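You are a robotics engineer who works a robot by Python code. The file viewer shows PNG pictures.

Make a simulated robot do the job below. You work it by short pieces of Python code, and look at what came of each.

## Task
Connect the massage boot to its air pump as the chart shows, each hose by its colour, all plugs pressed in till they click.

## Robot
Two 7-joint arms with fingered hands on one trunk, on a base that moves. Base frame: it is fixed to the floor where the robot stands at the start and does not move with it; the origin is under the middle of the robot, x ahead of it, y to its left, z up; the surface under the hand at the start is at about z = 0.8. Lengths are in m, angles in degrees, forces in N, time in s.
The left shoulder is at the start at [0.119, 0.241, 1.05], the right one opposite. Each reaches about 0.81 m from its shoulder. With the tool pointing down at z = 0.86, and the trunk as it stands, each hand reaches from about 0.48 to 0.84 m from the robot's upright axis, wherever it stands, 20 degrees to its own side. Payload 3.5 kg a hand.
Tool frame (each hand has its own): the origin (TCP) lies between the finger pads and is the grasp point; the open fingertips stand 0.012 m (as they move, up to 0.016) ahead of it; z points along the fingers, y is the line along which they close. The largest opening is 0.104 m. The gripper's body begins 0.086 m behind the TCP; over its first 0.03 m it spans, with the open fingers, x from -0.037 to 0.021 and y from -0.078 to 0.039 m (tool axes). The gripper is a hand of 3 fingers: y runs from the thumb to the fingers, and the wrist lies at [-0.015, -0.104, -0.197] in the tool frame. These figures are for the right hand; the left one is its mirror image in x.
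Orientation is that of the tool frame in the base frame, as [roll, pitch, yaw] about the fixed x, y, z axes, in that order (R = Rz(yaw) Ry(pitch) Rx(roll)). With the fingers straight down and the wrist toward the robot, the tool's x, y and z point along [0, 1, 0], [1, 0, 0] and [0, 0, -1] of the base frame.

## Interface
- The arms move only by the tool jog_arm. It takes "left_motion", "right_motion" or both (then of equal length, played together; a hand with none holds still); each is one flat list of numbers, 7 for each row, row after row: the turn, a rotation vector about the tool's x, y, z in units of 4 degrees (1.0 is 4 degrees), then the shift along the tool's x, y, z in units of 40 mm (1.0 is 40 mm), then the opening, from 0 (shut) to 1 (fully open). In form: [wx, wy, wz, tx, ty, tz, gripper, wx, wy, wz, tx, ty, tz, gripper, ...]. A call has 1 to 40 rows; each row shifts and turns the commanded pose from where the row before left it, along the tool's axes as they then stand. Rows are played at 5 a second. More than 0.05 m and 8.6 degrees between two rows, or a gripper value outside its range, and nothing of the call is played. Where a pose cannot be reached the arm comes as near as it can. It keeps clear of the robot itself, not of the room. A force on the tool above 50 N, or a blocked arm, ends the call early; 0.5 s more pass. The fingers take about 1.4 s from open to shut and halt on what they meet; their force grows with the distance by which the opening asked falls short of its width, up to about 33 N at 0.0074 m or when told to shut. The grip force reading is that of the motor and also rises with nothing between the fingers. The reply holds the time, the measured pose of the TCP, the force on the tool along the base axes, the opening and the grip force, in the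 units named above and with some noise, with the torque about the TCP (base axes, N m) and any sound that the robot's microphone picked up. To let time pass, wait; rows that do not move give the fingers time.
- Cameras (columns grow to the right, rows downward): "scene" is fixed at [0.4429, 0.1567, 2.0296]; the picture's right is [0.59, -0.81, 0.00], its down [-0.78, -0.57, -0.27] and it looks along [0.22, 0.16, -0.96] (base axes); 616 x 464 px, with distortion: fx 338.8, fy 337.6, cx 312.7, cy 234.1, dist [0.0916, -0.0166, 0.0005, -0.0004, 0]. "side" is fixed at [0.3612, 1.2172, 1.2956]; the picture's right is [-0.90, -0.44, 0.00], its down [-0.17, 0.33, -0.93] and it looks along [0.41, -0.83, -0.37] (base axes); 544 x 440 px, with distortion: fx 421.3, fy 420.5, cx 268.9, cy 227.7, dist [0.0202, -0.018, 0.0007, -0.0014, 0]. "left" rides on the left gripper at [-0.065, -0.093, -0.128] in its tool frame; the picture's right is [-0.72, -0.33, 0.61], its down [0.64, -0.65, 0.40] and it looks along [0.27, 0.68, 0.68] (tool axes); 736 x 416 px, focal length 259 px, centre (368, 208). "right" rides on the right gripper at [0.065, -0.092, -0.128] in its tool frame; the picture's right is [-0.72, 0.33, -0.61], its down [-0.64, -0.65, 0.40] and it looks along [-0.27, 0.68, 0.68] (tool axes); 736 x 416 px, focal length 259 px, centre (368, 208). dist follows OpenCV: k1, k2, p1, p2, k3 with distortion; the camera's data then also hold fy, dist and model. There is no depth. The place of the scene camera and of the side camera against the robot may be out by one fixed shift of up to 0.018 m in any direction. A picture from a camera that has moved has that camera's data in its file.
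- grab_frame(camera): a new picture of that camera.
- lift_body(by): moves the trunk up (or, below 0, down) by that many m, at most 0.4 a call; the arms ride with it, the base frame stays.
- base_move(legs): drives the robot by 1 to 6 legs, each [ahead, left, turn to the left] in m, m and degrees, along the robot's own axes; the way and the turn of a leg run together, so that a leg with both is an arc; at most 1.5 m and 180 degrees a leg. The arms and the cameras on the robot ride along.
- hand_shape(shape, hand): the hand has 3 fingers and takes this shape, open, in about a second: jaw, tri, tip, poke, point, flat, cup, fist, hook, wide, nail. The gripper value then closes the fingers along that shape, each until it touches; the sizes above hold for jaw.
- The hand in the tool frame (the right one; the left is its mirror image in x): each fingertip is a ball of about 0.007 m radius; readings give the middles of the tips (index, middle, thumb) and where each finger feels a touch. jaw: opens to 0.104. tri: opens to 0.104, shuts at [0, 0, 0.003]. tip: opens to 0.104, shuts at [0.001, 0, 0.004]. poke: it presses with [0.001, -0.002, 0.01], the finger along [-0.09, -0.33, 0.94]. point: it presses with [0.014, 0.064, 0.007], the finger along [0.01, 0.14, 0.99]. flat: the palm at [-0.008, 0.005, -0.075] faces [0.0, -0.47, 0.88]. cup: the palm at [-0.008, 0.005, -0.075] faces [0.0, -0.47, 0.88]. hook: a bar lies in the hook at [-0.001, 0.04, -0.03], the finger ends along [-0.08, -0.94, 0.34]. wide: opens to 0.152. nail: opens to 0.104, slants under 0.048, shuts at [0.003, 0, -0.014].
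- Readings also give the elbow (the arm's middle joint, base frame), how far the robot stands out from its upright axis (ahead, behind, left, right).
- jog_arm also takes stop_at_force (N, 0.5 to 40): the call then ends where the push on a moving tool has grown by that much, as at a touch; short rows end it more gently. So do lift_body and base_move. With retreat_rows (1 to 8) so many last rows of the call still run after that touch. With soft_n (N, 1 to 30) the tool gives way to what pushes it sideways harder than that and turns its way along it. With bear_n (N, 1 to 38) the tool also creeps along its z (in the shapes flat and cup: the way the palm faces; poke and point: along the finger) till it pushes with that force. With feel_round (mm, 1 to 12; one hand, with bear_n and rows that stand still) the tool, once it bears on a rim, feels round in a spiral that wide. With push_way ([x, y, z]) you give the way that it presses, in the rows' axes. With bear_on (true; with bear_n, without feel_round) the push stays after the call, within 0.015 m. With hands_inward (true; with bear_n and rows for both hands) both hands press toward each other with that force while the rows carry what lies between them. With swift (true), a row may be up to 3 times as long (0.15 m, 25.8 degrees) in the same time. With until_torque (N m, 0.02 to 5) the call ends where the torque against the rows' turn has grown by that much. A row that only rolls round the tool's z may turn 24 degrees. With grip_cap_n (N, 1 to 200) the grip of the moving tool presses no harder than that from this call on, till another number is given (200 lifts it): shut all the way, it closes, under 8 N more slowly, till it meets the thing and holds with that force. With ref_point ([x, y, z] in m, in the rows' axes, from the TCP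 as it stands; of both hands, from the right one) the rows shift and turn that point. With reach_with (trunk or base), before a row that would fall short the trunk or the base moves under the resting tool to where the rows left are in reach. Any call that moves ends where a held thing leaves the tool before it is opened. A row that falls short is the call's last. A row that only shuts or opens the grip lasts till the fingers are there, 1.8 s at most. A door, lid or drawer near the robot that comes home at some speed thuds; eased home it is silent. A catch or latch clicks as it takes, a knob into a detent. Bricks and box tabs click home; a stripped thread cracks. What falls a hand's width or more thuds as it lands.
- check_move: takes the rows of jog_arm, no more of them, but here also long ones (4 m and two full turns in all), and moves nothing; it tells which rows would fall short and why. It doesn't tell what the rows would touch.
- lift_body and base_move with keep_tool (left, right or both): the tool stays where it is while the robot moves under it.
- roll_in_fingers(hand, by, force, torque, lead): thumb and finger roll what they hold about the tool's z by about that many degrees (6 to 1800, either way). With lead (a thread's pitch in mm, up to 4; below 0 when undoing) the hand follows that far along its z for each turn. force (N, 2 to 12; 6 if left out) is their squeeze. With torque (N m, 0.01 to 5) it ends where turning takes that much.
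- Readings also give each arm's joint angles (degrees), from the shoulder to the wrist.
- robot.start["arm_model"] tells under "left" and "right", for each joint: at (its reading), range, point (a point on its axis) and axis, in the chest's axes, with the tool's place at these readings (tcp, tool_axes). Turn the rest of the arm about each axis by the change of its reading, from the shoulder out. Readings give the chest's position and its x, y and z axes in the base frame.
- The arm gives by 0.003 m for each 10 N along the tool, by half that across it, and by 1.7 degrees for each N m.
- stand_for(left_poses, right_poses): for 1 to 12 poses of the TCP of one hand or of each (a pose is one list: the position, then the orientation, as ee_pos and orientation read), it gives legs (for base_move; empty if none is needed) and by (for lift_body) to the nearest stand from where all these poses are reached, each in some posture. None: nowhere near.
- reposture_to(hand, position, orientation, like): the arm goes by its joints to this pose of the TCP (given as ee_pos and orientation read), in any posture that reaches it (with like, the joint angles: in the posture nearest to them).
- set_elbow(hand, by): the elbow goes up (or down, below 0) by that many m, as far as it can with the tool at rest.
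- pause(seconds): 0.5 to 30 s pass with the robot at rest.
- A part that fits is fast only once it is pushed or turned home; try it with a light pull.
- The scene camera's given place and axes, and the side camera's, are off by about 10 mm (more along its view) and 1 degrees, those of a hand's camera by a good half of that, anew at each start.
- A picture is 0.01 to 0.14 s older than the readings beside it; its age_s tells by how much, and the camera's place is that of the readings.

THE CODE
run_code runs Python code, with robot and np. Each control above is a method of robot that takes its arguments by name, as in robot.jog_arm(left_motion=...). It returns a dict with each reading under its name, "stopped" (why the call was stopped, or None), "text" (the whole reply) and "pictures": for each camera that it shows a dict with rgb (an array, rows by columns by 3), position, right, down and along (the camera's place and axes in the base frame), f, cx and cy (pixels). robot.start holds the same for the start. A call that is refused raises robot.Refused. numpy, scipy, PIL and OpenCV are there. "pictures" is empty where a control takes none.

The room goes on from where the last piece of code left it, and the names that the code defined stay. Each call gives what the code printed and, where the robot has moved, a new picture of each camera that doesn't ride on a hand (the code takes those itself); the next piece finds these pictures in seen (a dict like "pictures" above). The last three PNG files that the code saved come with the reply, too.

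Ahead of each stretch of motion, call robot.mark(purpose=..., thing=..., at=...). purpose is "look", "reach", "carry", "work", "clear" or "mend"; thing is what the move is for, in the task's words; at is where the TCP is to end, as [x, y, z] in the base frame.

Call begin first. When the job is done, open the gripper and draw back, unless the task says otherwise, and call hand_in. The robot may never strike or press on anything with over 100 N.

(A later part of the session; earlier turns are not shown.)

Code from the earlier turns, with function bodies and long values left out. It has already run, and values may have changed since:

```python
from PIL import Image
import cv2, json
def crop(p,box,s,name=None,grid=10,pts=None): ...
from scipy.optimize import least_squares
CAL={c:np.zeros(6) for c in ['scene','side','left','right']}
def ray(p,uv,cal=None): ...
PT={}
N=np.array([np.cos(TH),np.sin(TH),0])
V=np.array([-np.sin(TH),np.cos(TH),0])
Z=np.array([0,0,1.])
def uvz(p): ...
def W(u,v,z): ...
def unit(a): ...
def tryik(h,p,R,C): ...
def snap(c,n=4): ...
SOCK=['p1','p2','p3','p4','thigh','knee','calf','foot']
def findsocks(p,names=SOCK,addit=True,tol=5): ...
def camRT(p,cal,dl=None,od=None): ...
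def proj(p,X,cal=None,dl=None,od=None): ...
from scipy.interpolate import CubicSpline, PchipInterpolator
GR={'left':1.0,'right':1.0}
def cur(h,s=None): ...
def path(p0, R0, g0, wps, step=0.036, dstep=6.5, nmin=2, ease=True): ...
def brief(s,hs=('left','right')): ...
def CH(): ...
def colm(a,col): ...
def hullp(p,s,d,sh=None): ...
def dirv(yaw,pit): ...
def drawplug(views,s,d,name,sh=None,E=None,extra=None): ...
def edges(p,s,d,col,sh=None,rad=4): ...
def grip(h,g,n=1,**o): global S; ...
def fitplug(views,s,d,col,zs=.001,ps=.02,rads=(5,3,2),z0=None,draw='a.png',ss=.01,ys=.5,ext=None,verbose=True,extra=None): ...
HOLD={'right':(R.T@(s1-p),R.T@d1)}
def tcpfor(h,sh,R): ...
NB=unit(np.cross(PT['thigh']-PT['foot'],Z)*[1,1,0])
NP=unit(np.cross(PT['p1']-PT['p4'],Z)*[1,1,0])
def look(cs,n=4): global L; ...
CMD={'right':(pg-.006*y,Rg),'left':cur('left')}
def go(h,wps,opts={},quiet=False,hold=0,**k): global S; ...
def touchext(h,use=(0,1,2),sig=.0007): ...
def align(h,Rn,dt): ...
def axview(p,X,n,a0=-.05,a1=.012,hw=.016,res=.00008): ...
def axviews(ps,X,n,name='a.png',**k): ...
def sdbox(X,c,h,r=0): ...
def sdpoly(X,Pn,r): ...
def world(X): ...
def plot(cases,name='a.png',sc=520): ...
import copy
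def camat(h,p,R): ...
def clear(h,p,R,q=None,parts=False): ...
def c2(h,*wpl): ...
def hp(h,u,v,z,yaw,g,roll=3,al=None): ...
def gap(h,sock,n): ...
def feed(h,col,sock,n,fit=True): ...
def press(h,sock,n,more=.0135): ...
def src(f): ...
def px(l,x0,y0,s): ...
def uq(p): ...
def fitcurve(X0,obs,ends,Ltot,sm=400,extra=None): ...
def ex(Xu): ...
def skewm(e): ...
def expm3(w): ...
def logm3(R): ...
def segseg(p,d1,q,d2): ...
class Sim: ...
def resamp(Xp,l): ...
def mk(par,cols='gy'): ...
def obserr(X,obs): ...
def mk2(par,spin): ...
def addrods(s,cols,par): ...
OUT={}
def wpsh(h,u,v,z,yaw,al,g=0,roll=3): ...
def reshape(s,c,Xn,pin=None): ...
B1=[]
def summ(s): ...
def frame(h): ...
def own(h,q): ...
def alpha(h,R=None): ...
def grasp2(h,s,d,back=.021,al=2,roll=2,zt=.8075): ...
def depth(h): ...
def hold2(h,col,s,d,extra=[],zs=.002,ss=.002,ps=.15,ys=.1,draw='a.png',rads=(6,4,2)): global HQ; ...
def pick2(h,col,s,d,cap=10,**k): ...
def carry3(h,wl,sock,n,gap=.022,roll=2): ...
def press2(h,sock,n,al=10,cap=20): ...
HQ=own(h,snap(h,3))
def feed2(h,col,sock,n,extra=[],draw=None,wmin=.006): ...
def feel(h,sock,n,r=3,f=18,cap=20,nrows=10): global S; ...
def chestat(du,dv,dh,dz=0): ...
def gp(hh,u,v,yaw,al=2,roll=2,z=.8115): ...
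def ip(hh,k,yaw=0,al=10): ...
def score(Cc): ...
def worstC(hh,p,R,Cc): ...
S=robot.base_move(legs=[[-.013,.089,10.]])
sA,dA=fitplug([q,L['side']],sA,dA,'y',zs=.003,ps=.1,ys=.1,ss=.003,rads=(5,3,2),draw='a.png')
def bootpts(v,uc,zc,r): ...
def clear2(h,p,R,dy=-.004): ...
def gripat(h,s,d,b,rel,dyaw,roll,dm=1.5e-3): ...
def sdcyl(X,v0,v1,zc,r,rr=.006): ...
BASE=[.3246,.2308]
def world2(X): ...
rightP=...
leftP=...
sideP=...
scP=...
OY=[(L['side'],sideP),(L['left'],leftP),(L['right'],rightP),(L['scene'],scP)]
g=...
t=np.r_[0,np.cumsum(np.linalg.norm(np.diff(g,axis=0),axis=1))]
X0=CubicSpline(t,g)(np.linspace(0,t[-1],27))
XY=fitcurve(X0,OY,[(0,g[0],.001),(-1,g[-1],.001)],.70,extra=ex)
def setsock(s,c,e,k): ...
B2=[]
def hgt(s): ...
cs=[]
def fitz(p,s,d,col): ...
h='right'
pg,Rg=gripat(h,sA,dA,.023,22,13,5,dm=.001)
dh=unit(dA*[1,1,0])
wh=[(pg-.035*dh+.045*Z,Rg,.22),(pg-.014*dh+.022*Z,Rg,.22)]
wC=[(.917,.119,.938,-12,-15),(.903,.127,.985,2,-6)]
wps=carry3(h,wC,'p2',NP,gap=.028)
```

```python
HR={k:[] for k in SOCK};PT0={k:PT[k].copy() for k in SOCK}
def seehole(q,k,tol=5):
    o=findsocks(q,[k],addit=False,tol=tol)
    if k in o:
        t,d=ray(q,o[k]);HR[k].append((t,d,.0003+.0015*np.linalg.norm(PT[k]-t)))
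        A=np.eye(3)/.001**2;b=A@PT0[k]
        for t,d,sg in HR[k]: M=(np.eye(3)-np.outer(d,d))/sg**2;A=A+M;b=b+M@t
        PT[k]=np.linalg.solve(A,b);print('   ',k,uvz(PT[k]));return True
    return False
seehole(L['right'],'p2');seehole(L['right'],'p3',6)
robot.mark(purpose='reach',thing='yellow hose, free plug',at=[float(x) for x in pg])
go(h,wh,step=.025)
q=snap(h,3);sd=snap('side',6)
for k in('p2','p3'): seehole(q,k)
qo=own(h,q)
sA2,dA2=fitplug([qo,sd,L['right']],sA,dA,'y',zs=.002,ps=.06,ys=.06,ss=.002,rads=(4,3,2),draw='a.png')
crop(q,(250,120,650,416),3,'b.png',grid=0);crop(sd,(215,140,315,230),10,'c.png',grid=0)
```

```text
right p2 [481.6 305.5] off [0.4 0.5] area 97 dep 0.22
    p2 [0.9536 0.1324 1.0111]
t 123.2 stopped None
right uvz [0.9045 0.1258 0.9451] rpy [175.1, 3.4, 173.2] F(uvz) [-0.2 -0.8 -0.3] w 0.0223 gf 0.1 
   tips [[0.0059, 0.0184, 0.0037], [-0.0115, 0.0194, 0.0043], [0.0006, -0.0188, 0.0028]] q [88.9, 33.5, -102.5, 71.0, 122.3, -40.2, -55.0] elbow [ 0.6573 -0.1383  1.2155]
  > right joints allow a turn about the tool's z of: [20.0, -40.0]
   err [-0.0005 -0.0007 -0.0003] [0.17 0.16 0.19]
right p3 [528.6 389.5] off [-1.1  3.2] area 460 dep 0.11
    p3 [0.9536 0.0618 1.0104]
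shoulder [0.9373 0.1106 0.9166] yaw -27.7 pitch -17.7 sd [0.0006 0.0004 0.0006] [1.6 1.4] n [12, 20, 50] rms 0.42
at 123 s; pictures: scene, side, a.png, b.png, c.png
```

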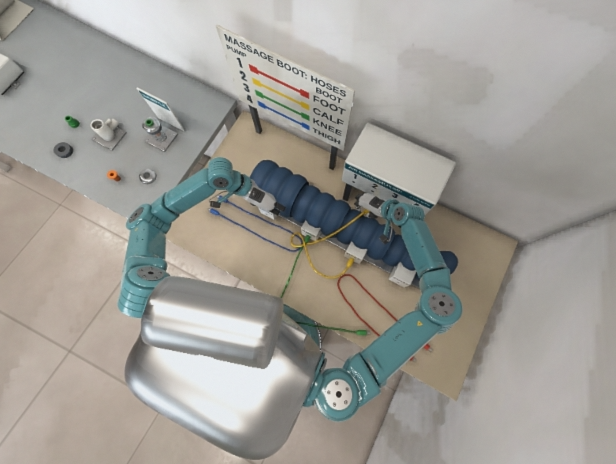

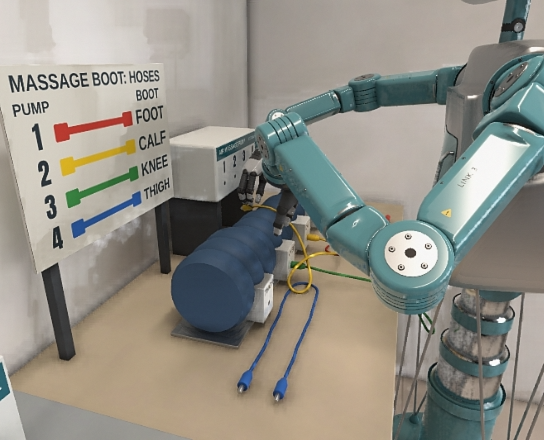

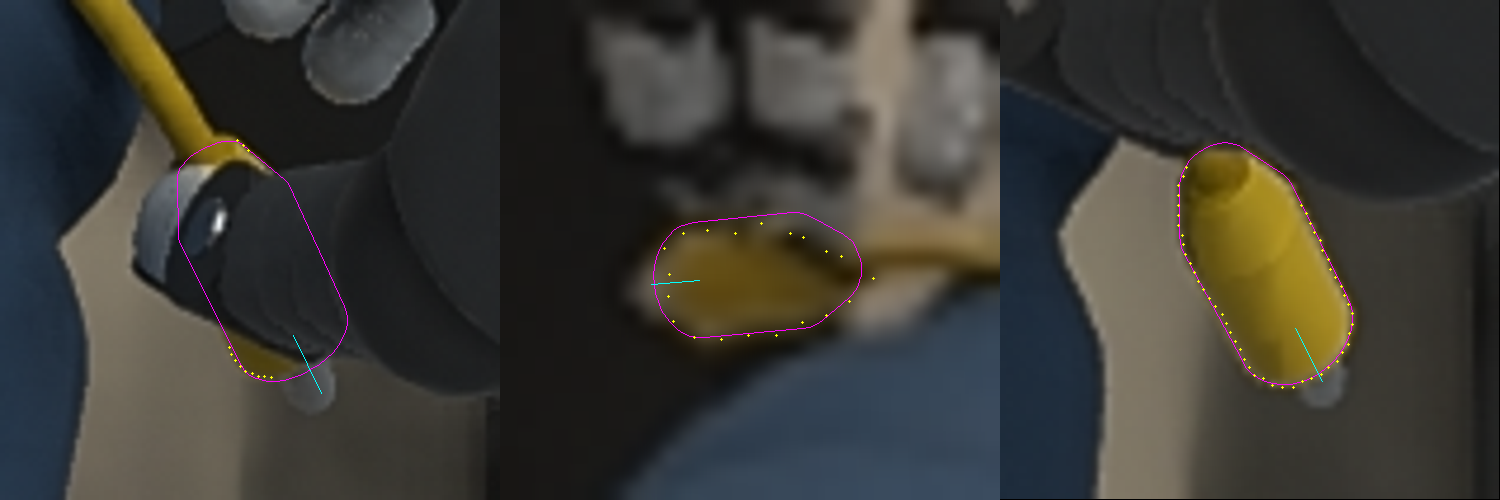

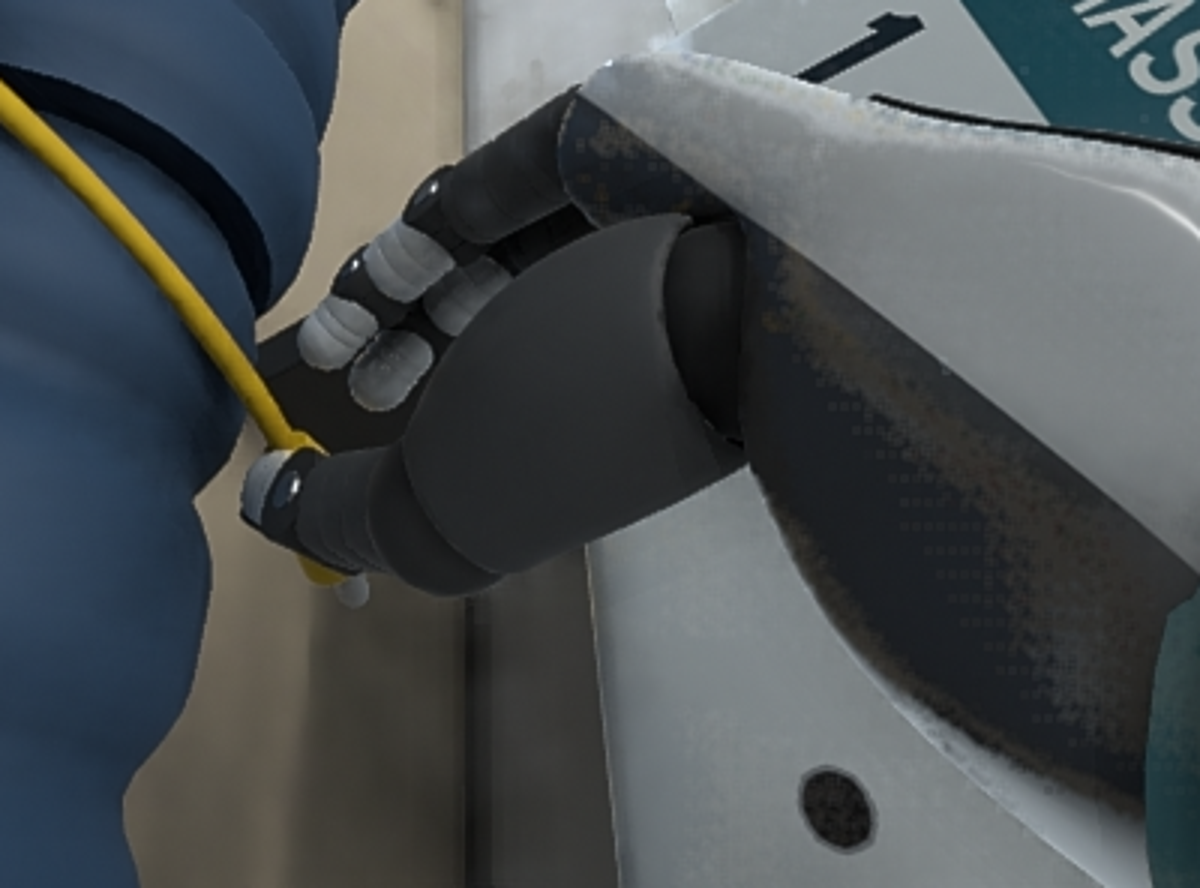

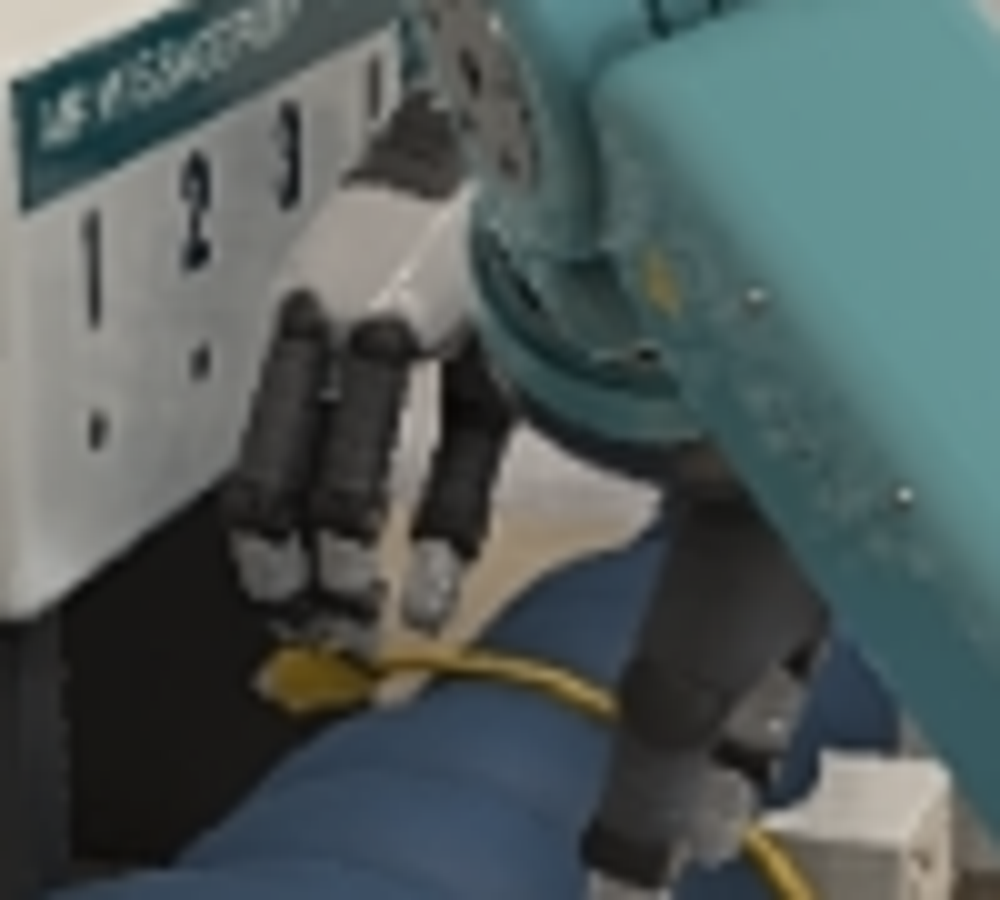

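```python
PT['p2']=W(.9536,.1322,1.0108);PT0['p2']=PT['p2'].copy();HR['p2']=[]
def hold2(h,col,s,d,extra=[],zs=.002,ss=.002,ps=.15,ys=.1,draw='a.png',rads=(6,4,2),use=(0,1,2)):
    global HQ,HX
    HQ=own(h,frame(h));p,R=cur(h);HX=[snap(c,3) if c in('side','scene') else frame(c) for c in extra]
    sg,dg=fitplug([HQ]+HX,s,d,col,zs=zs,ss=ss,ps=ps,ys=ys,rads=rads,ext=touchext(h,use),draw=draw)
    HOLD[h]=(R.T@(sg-p),R.T@dg);print('hold',HOLD[h],'rel alpha %.1f'%np.degrees(np.arcsin(HOLD[h][1][2])),'(behind shoulder, depth, touch depth) mm',[tuple(None if x is None else float(x) for x in t) for t in depth(h)],'w',S[h+'_grip_width']);return sg,dg
def insert(h,col,sock,n,extra=[],al=10):
    robot.mark(purpose='work',thing={'y':'yellow','g':'green','r':'red','b':'blue'}[col]+' hose plug into '+({'p1':'pump socket 1','p2':'pump socket 2','p3':'pump socket 3','p4':'pump socket 4'}.get(sock) or sock.upper()),at=[float(x) for x in PT[sock]-cur(h)[1]@HOLD[h][0]])
    t0=S['clock'];ok=feed2(h,col,sock,n,extra=extra,draw=None)
    if ok: return press2(h,sock,n,al=al)
    return None if S['clock']==t0 else False
sA,dA=sA2,dA2
pg,Rg=gripat(h,sA,dA,.0225,22,14,5,dm=.0013)
go(h,[(pg,Rg,.24)],step=.005,opts=dict(stop_at_force=6),ease=False)
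ok=None
if not S['stopped']:
    grip(h,0.,grip_cap_n=8)
    sg,dg=hold2(h,'y',sA,dA,draw=None,ys=.15);Q1=(HQ,sg,dg);dp=depth(h)
    if dp[1][1]>-1 and dp[2][1]>1.5 and S[h+'_grip_width']>.005:
        wps=carry3(h,[(.918,.119,.939,-12,-15),(.903,.127,.985,2,-6)],'p2',NP,gap=.026)
        robot.mark(purpose='carry',thing='yellow hose plug to pump socket 2',at=[float(x) for x in wps[-1][0]])
        go(h,wps,step=.028)
        ok=insert(h,'y','p2',NP,extra=['side'])
    drawplug([Q1[0]],Q1[1],Q1[2],'a.png')
print(ok)
qa=[frame('right'),snap('side',3)]
axviews(qa,PT['p2'],NP,'b.png',a0=-.06,a1=.01)
```

```text
t 124.8 stopped None
right uvz [0.9192 0.1207 0.9238] rpy [175.2, 4.0, 172.5] F(uvz) [-0.2  0.9  0.8] w 0.0231 gf 0.0 
   tips [[0.0067, 0.0194, 0.0036], [-0.0115, 0.0194, 0.0043], [0.0012, -0.0199, 0.0032]] q [86.3, 31.0, -102.4, 64.3, 125.4, -40.0, -60.7] elbow [ 0.6588 -0.1288  1.2019]
  > right joints allow a turn about the tool's z of: [20.0, -30.0]
   err [0.0008 0.0001 0.0015] [ 0.05  0.2  -0.26]
t 126.1 stopped None
right uvz [0.9192 0.1207 0.924 ] rpy [175.2, 4.1, 172.6] F(uvz) [-0.3 -0.3  0.1] w 0.012 gf 8.0 
   tips [[0.0074, 0.0129, 0.0022], [-0.0115, 0.0135, 0.0045], [0.0009, -0.012, 0.0028]] q [86.3, 31.0, -102.4, 64.4, 125.3, -40.0, -60.7] elbow [ 0.6606 -0.1266  1.2001]
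  > left_mean force: [0.07, 0.28, 0.11]
  > right_mean force: [-0.11, 0.16, 0.03]
  > right_touch: [[0.0039, 0.0091, 0.0006], [-0.0093, 0.0081, 0.0035], [-0.0012, -0.0066, 0.0016]]
  > right joints allow a turn about the tool's z of: [20.0, -30.0]
shoulder [0.9367 0.1131 0.9194] yaw -28.3 pitch -19.5 sd [0.0005 0.0011 0.0011] [3.5 3.2] n [29] rms 0.47
hold (array([-0.0186, -0.0031,  0.0058]), array([-0.8941, -0.2378,  0.3795])) rel alpha 22.3 (behind shoulder, depth, touch depth) mm [(28.0, 7.2, 1.6), (11.0, 2.8, 1.0), (16.0, 3.3, 1.2)] w 0.012
t 128.9 stopped None
right uvz [0.9079 0.1295 1.0091] rpy [177.9, 23.6, -158.7] F(uvz) [-0.5 -0.7 -0.4] w 0.0125 gf 8.3 
   tips [[0.0074, 0.0129, 0.0022], [-0.0104, 0.0133, 0.0042], [0.0006, -0.0132, 0.0027]] q [92.2, 37.0, -96.1, 76.9, 122.4, -47.5, -84.6] elbow [ 0.6453 -0.1587  1.2326]
  > right_touch: [[0.005, 0.0098, 0.0007], [-0.0104, 0.0085, 0.0027], [-0.0011, -0.0089, 0.0021]]
  > right joints allow a turn about the tool's z of: [30.0, -120.0]
   err [-0.0002 -0.001   0.0003] [ 0.12 -0.12 -0.2 ]
shoulder [0.9276 0.1306 1.01  ] yaw -1.1 pitch -1.2 sd [0.0005 0.0009 0.0012] [3. 3.] n [27, 0] rms 0.59
hold (array([-0.0181, -0.0036,  0.0068]), array([-0.8803, -0.2581,  0.398 ])) rel alpha 23.5 (behind shoulder, depth, touch depth) mm [(29.0, 6.7, 1.5), (12.0, 2.2, 1.5), (16.0, 2.1, 0.6)] w 0.0125
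gap 0.0260 corr [-0.      0.0019  0.0011] turned 1.8
t 130.8 stopped stopped in row 6 (right hand): the force on the tool changed by as much as was asked; the commanded pose now lies on the row's line, as far along as the tool got
right uvz [0.9209 0.1311 1.0074] rpy [178.2, 23.8, -157.3] F(uvz) [-2.2 -0.6 -0.3] w 0.0126 gf 8.1 
   tips [[0.0067, 0.0122, 0.0041], [-0.0104, 0.0133, 0.0042], [0.0024, -0.0127, 0.0031]] q [91.0, 34.2, -94.0, 71.1, 123.3, -50.7, -88.4] elbow [ 0.6574 -0.1452  1.2259]
  > right_touch: [[0.0058, 0.0093, 0.001], [-0.0106, 0.0077, 0.0025], [0.0005, -0.0065, 0.0011]]
  > right joints allow a turn about the tool's z of: [30.0, -110.0]
  > stopped in row 6 (right hand): the force on the tool changed by as much as was asked; the commanded pose now lies on the row's line, as far along as the tool got
   err [-0.0072 -0.0002 -0.0022] [-0.26  0.48  0.24]
gap now 0.0131
False
at 131 s; pictures: scene, side, a.png, b.png
```

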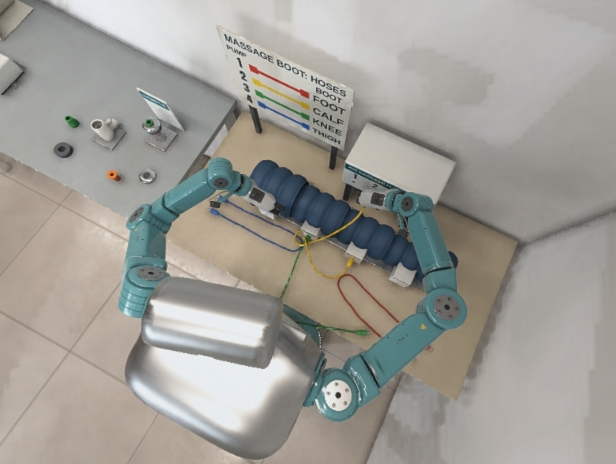

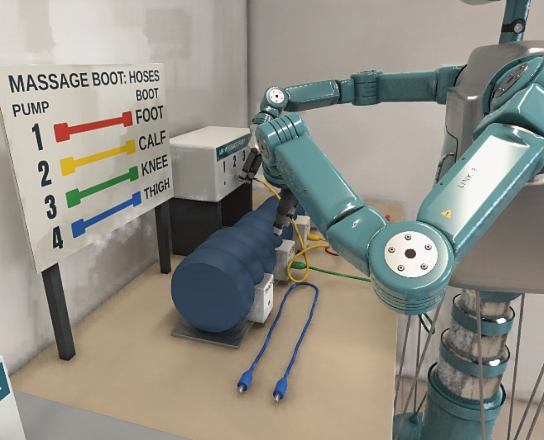

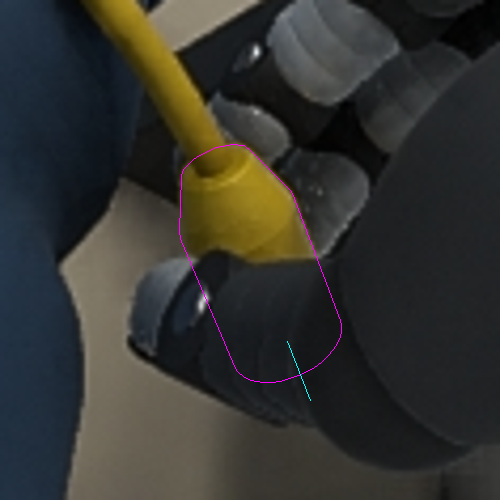

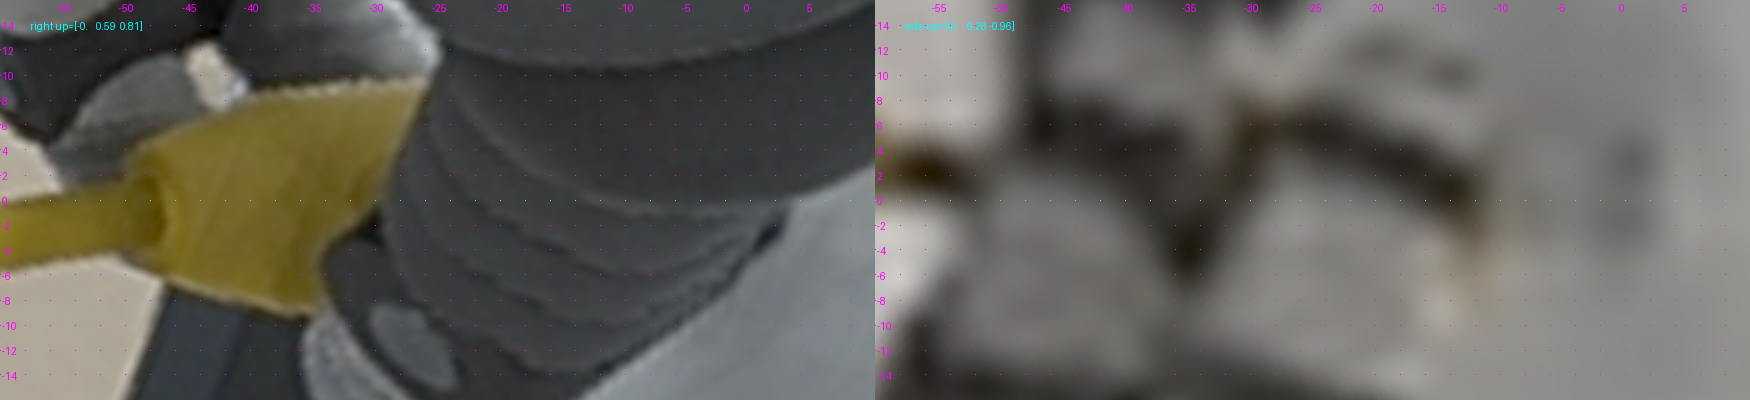

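```python
Qpre=HQ;Xpre=HX[0]
qa=[snap('right',2),snap('side',6)]
p,R=cur(h);q=own(h,qa[0]);sg,dg=fitplug([q],p+R@HOLD[h][0],R@HOLD[h][1],'y',zs=.003,ss=.003,ps=.2,ys=.2,rads=(5,3,2),ext=touchext(h),draw='a.png')
print('tip-socket',uvz(sg+.015*dg-PT['p2']))
axviews([Qpre,Xpre,q,qa[1]],PT['p2'],NP,'b.png',a0=-.068,a1=.008)
crop(qa[1],(222,160,262,195),22,'c.png',grid=0,pts=proj(qa[1],np.array([PT['p2'],sg,sg+.015*dg])))
```

```text
shoulder [0.9385 0.1329 1.0088] yaw 1.4 pitch -0.2 sd [0.0006 0.001  0.0012] [3.8 3.4] n [31] rms 0.41
tip-socket [-0.0001  0.001  -0.0021]
at 131 s; pictures: a.png, b.png, c.png
```

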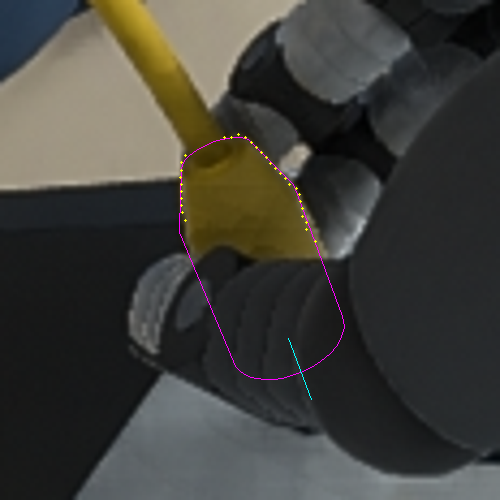

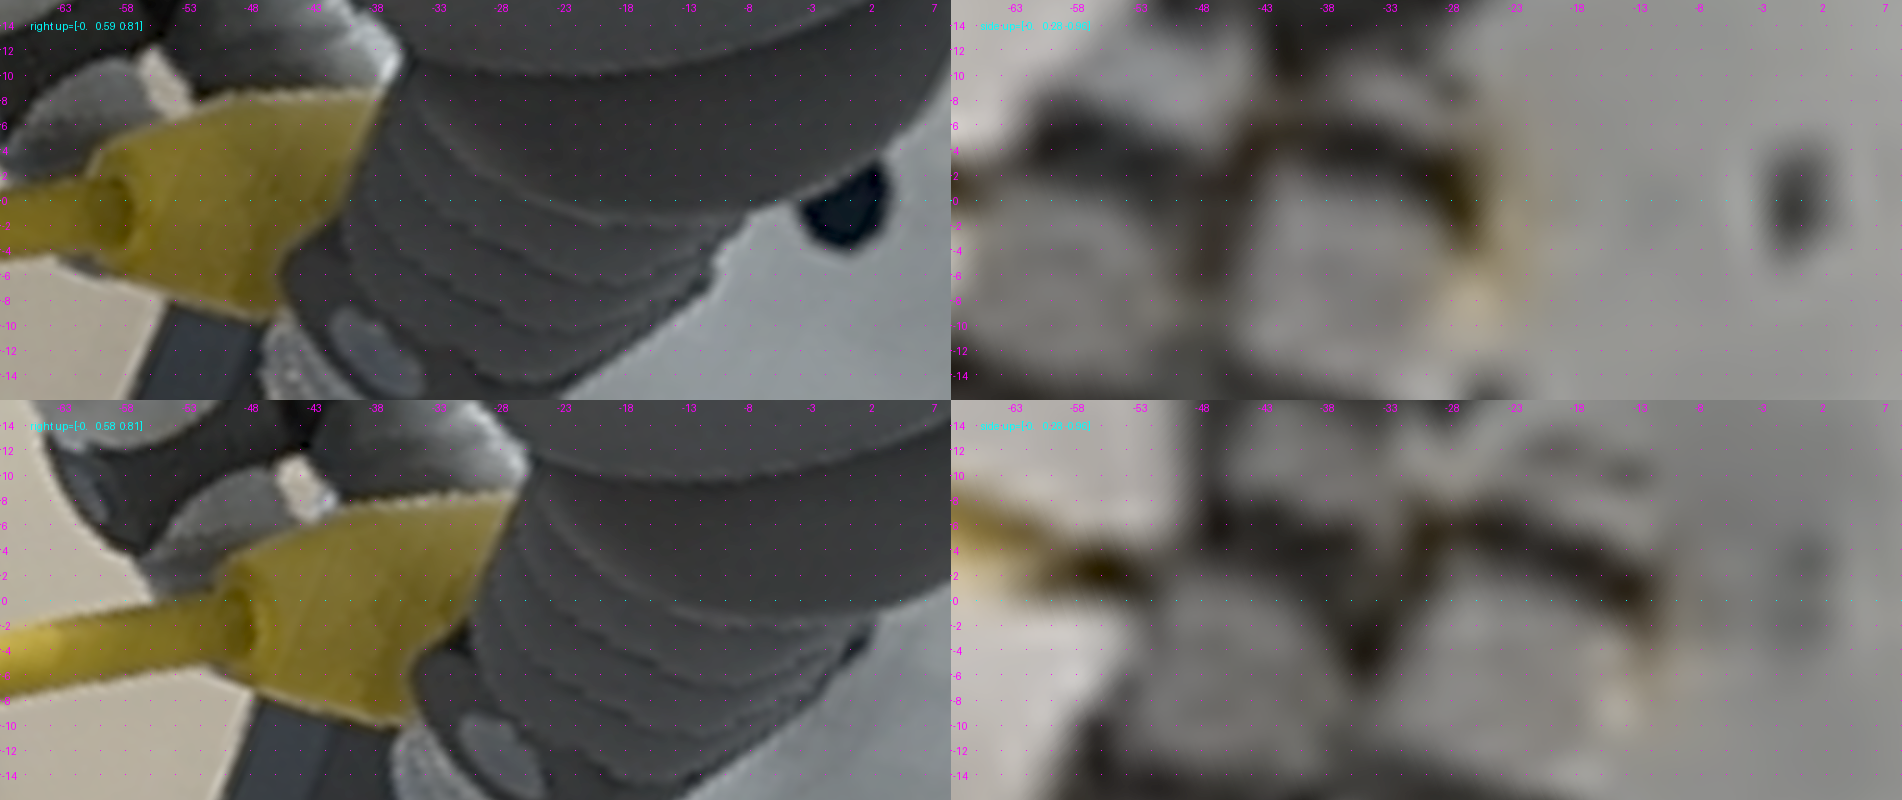

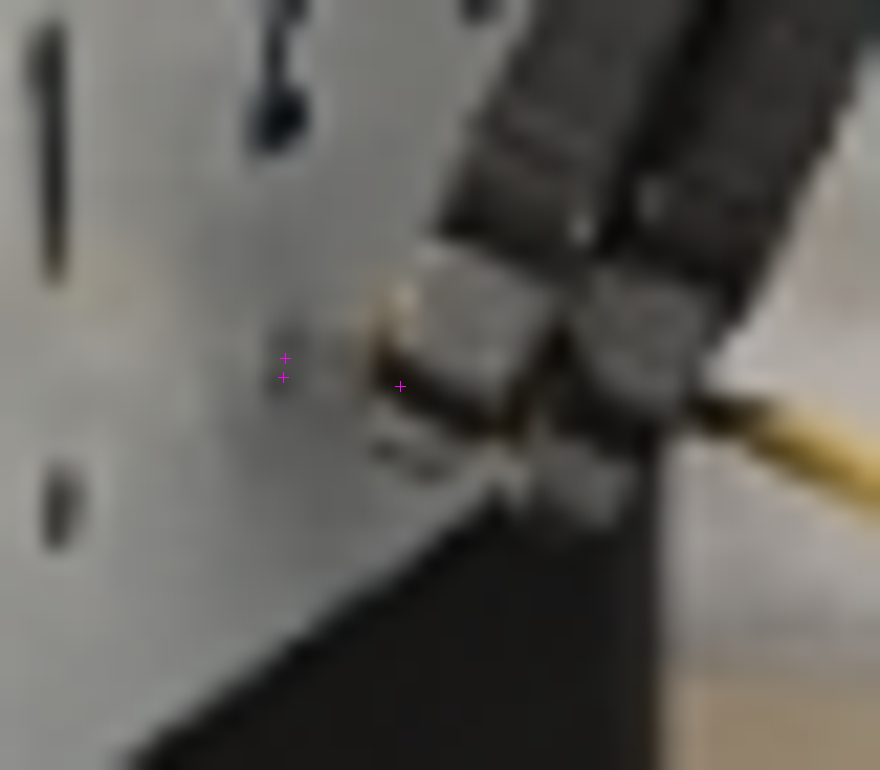

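```python
def rect(q,X,n,a0,a1,hw=.02,res=.0001):
    _,t=camRT(q,CAL[q['name']]);e=unit(np.cross(X-t,n));e=e if e[2]>0 else -e
    A=np.arange(a0,a1,res*5);B=np.arange(hw,-hw,-res);BB,AA=np.meshgrid(B,A,indexing='ij');uv=proj(q,X+AA.reshape(-1,1)*n+BB.reshape(-1,1)*e).astype(np.float32).reshape(len(B),len(A),2)
    return cv2.remap(q['rgb'],uv[...,0],uv[...,1],cv2.INTER_CUBIC).astype(float),A,B,e
def edgeline(q,col,sh,d,r=.0088):
    # line of the plug's upper straight edge, measured round the assumed axis (sh,d): offset at the stem's tip and slope
    a,A,B,e=rect(q,sh,d,-.0225,-.006);m=colm(a,col);pts=[]
    for j,x in enumerate(A):
        k=(B<.0135)&(B>.003);mm=m[k,j];bb=B[k];top_=np.percentile(mm,80)
        if top_<.8: continue
        i=np.nonzero(mm>.5*top_)[0][0]
        if i<12 or i>len(bb)-32 or mm[i+8:i+30].min()<.7*top_: continue
        pts.append((x,bb[i]+(bb[i-1]-bb[i])*(mm[i]-.5*top_)/(mm[i]-mm[i-1])))
    pts=np.array(pts)
    if len(pts)<10: return None
    x=least_squares(lambda x:(x[0]+x[1]*pts[:,0]-pts[:,1])/.00015,[r,0],loss='soft_l1',x_scale=[.001,.05]).x
    print('   edge: n %d span %.1f..%.1f mm, tip off %.1f mm, mid off %.1f mm, slope %.1f deg, rms %.2f'%(len(pts),1000*pts[0,0],1000*pts[-1,0],1000*(x[0]+.015*x[1]-r),1000*(x[0]+pts[:,0].mean()*x[1]-r),np.degrees(x[1]),1000*np.std(x[0]+x[1]*pts[:,0]-pts[:,1])))
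    return x[0]-r,x[1],e
print('pre');edgeline(Qpre,'y',PT['p2']-.026*NP,NP);print('now');edgeline(q,'y',PT['p2']-.0145*NP,NP)
print('seated in CALF');edgeline(L['right'],'y',PT['calf'],NB)
p,R=cur(h);print(uvz(CMD[h][0]-p))
```

```text
pre
   edge: n 18 span -22.5..-14.0 mm, tip off -1.1 mm, mid off -1.2 mm, slope 0.1 deg, rms 0.10
now
   edge: n 16 span -22.5..-15.0 mm, tip off 0.8 mm, mid off -1.6 mm, slope 4.0 deg, rms 0.07
seated in CALF
   edge: n 33 span -22.5..-6.5 mm, tip off -1.9 mm, mid off -1.2 mm, slope -1.3 deg, rms 0.03
[0. 0. 0.]
at 131 s; pictures: none, as the robot has not moved
```

```python
p,R=cur(h);HOLD[h]=(HOLD[h][0]+R.T@(-.0015*NP),HOLD[h][1])
tg=p-.0015*NP-.0003*V+.0015*Z
go(h,[(tg,R,0)],step=.004,ease=False,nmin=1)
p1,R1=cur(h);e=tg-p1;e-=NP*(e@NP);print('left over',uvz(e))
q=own(h,frame(h));edgeline(q,'y',PT['p2']-gap(h,'p2',NP)*NP,NP)
c0=tg+.7*e;g0=gap(h,'p2',NP)
go(h,[(c0+.002*NP,R,0),(c0+(g0-.006)*NP,R,0)],step=.003,opts=dict(stop_at_force=8),ease=False);print('gap',gap(h,'p2',NP))
ok=press2(h,'p2',NP) if gap(h,'p2',NP)<.0105 else None
print(ok)
qa=[frame('right'),snap('side',3)]
axviews([q,qa[1],own(h,qa[0])],PT['p2'],NP,'b.png',a0=-.06,a1=.01)
```

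```text
t 131.2 stopped None
right uvz [0.9217 0.1315 1.01  ] rpy [178.5, 24.3, -157.1] F(uvz) [-2.   0.6 -1.1] w 0.0122 gf 8.5 
   tips [[0.006, 0.0125, 0.0042], [-0.0104, 0.0133, 0.0042], [0.0005, -0.0113, 0.0039]] q [91.3, 34.9, -94.2, 72.3, 122.5, -50.0, -87.9] elbow [ 0.6532 -0.1477  1.2272]
  > right_touch: [[0.0046, 0.0093, 0.0009], [-0.0098, 0.0071, 0.0031], [-0.0005, -0.0072, 0.0008]]
  > right joints allow a turn about the tool's z of: [30.0, -110.0]
   err [0.0023 0.0008 0.0011] [-0.06 -0.57  0.08]
left over [ 0.     -0.0008 -0.0011]
   edge: n 16 span -22.5..-14.0 mm, tip off 2.8 mm, mid off 0.9 mm, slope 3.2 deg, rms 0.13
t 132.5 stopped stopped in row 3 (right hand): the force on the tool changed by as much as was asked; the commanded pose now lies on the row's line, as far along as the tool got
right uvz [0.9235 0.1295 1.0084] rpy [178.5, 24.1, -156.8] F(uvz) [-4.6  1.  -2.2] w 0.0125 gf 7.7 
   tips [[0.0064, 0.0141, 0.0035], [-0.0104, 0.0133, 0.0042], [0.0005, -0.0113, 0.0039]] q [90.9, 34.3, -93.6, 71.0, 122.8, -51.1, -88.7] elbow [ 0.6518 -0.1452  1.2271]
  > right_touch: [[0.0054, 0.0098, 0.0025], [-0.0109, 0.0089, 0.0015], [0.0, -0.0076, 0.0009]]
  > right joints allow a turn about the tool's z of: [30.0, -110.0]
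  > stopped in row 3 (right hand): the force on the tool changed by as much as was asked; the commanded pose now lies on the row's line, as far along as the tool got
   err [-0.0037 -0.0008  0.0003] [-0.14 -0.38  0.38]
gap 0.012032869766317258
None
at 133 s; pictures: scene, side, b.png
```

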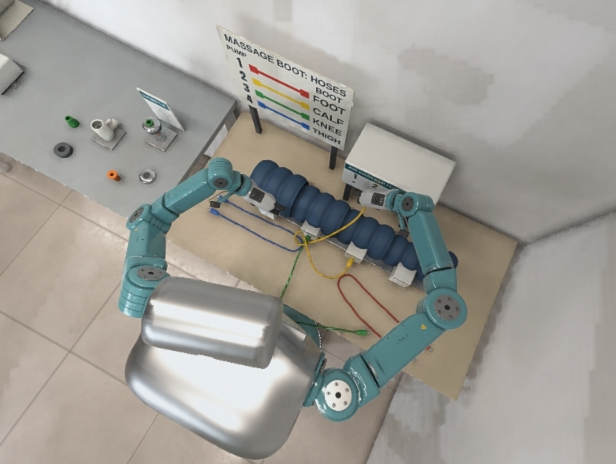

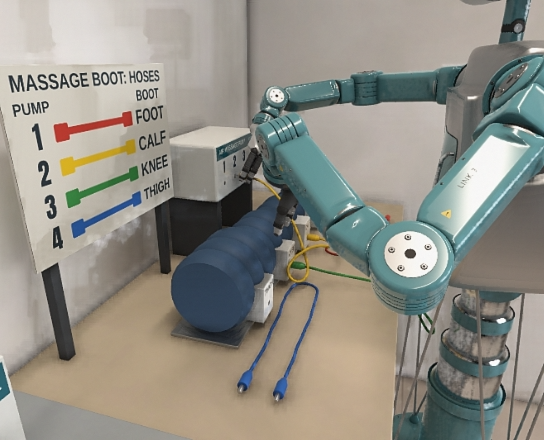

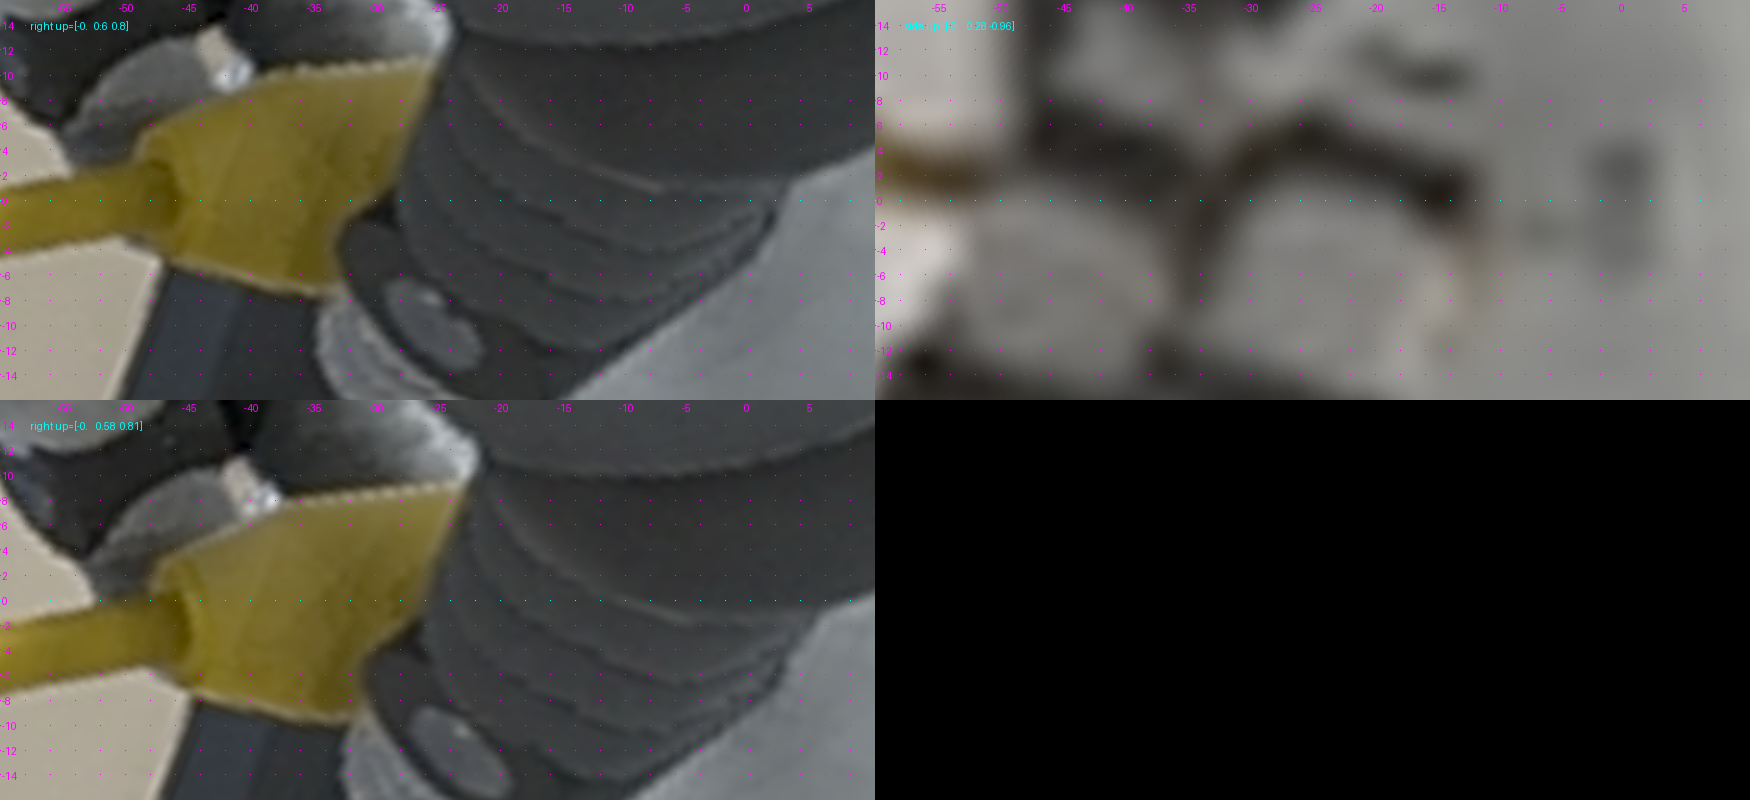

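```python
def rel(h,ds,rot=None,hold=0,**o):
    # ds: successive shifts in the base frame
    global S
    p,R=cur(h);r=[]
    for i,d in enumerate(ds):
        w=np.zeros(3) if rot is None else rot[i];r+=list(np.degrees(R.T@w)/4)+list(R.T@d/.04)+[GR[h]];R=expm3(np.array(w,float))@R
    S=robot.jog_arm(**{h+'_motion':[float(x) for x in r]+[0,0,0,0,0,0,GR[h]]*hold},**o);CMD[h]=cur(h);brief(S,[h]);print('   moved',uvz(cur(h)[0]-p))
rel(h,[-.003*NP,-.002*NP-.002*Z])
qa=[own(h,snap('right',2)),snap('side',6)]
edgeline(qa[0],'y',PT['p2']-gap(h,'p2',NP)*NP,NP);print(gap(h,'p2',NP))
def axg(p,X,n,lo,hi,**k):
    im=axview(p,X,n,**k);a=np.array(im).astype(float);m=(a[...,1]<5)|(a[...,0]<5);b=np.clip((a-lo)/(hi-lo),0,1)*255;b[m]=a[m];return Image.fromarray(b.astype(np.uint8))
im=Image.new('RGB',(1750,800));im.paste(axview(qa[0],PT['p2'],NP,a0=-.06,a1=.01),(0,0));im.paste(axg(qa[1],PT['p2'],NP,90,180,a0=-.06,a1=.01),(875,0));im.paste(axview(Qpre,PT['p2'],NP,a0=-.06,a1=.01),(0,400));im.paste(axg(Xpre,PT['p2'],NP,110,190,a0=-.06,a1=.01),(875,400));im.save('b.png')
```

```text
t 134.2 stopped None
right uvz [0.9181 0.1299 1.0083] rpy [178.4, 24.6, -157.4] F(uvz) [-0.1 -0.1 -0.4] w 0.0108 gf 8.3 
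   tips [[0.0046, 0.0125, 0.003], [-0.0098, 0.0128, 0.0029], [-0.0009, -0.0125, 0.0033]] q [90.9, 35.6, -93.9, 73.7, 121.8, -49.4, -87.2] elbow [ 0.6517 -0.1502  1.2243]
  > right_touch: [[0.0046, 0.0085, 0.001], [-0.0101, 0.008, 0.001], [-0.0015, -0.0065, 0.0009]]
  > right joints allow a turn about the tool's z of: [30.0, -110.0]
   moved [-0.0054  0.0004 -0.0001]
   edge: n 23 span -22.5..-11.5 mm, tip off 6.6 mm, mid off 0.2 mm, slope 11.5 deg, rms 0.06
0.01742715761893708
at 134 s; pictures: scene, side, b.png
```

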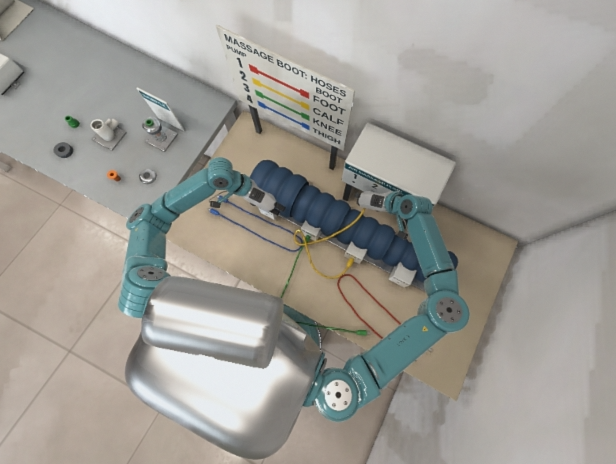

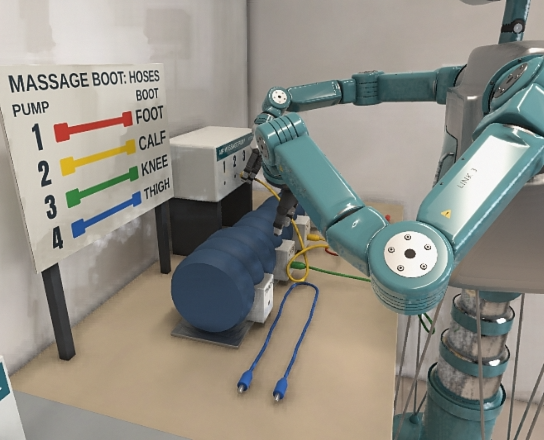

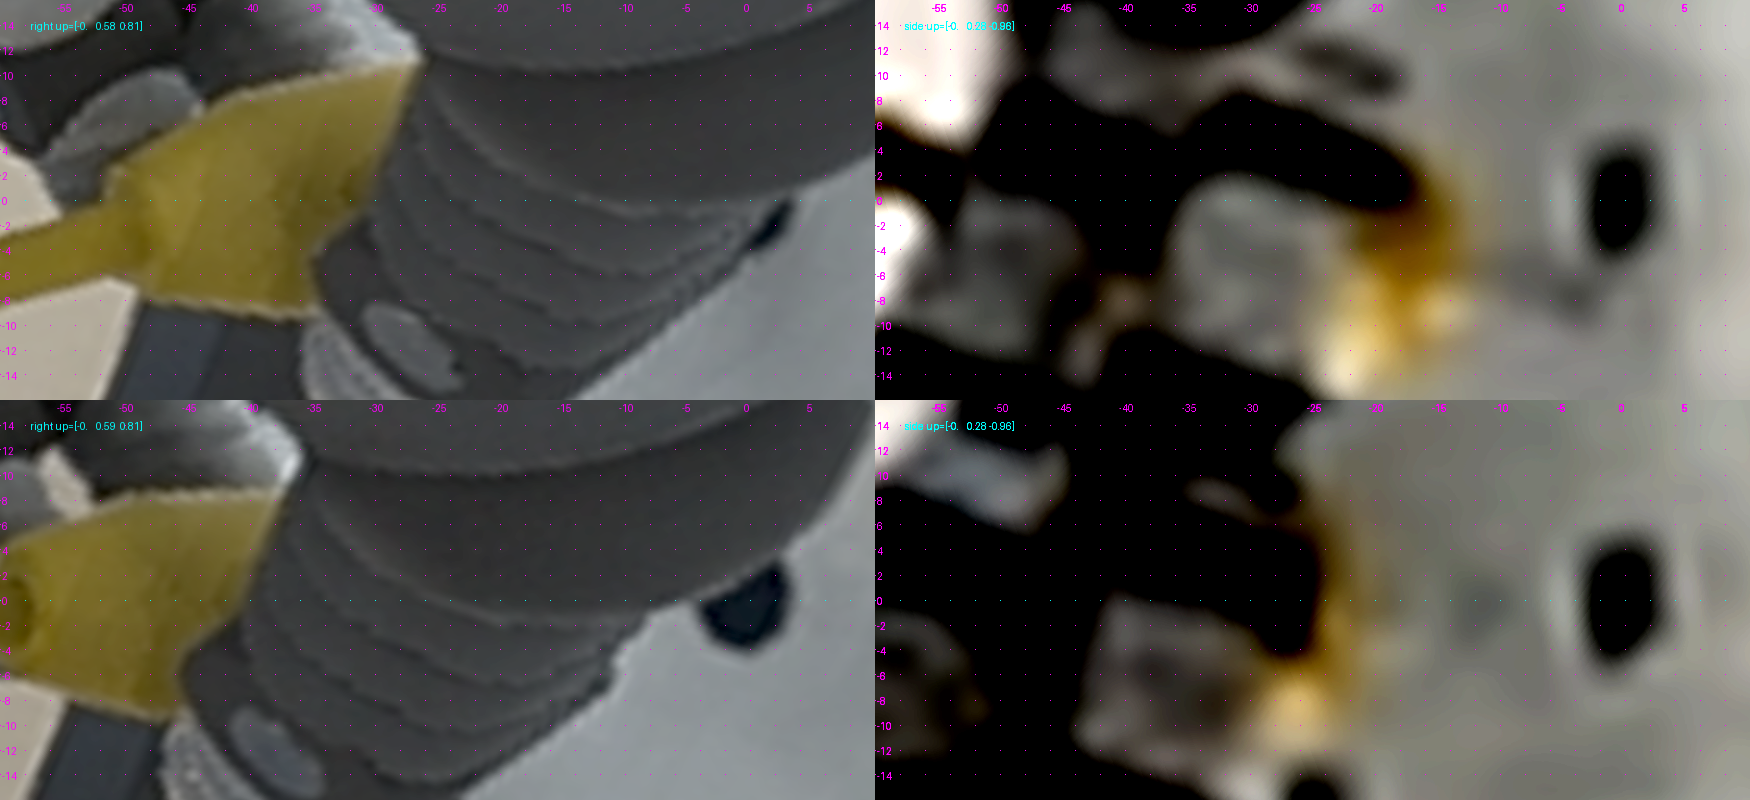

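```python
def edgeext(q,col,sh,d,r=.0085,sig=.00025):
    o=edgeline(q,col,sh,d,r)
    if o is None: return lambda s,dd:np.zeros(2)
    off,sl,e=o;_,t=camRT(q,CAL[q['name']]);A=sh+off*e;dd0=unit(d+sl*e);nn=unit(np.cross(A-t,dd0))
    return lambda s,dd:np.array([((s-.02*dd-t)@nn)/.0004,(dd@nn)/.012])
p,R=cur(h);q=qa[0];d0=dirv(np.radians(1),np.radians(12));s0=p+R@HOLD[h][0]+.004*Z
sg,dg=fitplug([q,qa[1]],s0,d0,'y',zs=.003,ss=.003,ps=.2,ys=.2,rads=(6,4,2),ext=touchext(h),draw=None)
ee=edgeext(q,'y',sg,dg);te=touchext(h,sig=.001)
sg,dg=fitplug([q,qa[1]],sg,dg,'y',zs=.003,ss=.003,ps=.2,ys=.2,rads=(3,2),ext=lambda s,d:np.r_[te(s,d),ee(s,d)],draw='a.png')
print('tip-socket',uvz(sg+.015*dg-PT['p2']));HOLD[h]=(R.T@(sg-p),R.T@dg);print(HOLD[h],depth(h))
Ri=align(h,R,NP);pi_=tcpfor(h,PT['p2'],Ri);print('alpha',alpha(h,Ri),clear(h,pi_,Ri,tryik(h,pi_,Ri,CH())[1],True),clear2(h,pi_,Ri))
```

```text
shoulder [0.9366 0.132  1.0149] yaw 2.9 pitch 10.0 sd [0.0004 0.0011 0.0011] [3.7 3.3] n [31, 0] rms 0.29
   edge: n 22 span -22.5..-12.0 mm, tip off 1.1 mm, mid off 0.1 mm, slope 1.8 deg, rms 0.05
shoulder [0.9364 0.1323 1.0154] yaw 3.8 pitch 11.3 sd [0.0005 0.0012 0.0012] [4.3 3.8] n [30, 0] rms 0.37
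tip-socket [-0.0025  0.0011  0.0076]
(array([-0.0196, -0.0021,  0.0011]), array([-0.9583, -0.1839,  0.2185])) [(26, 7.5, np.float64(2.0)), (12, 4.4, np.float64(1.9)), (16, 5.6, np.float64(2.4))]
alpha 13.548656301110821 (np.float64(0.0026469042265190625), np.float64(0.07370569098612725), np.int64(39), np.int64(23)) (np.float64(0.0026469042265190625), np.int64(39), np.float64(0.07869912783792368), np.int64(23))
at 134 s; pictures: a.png
```

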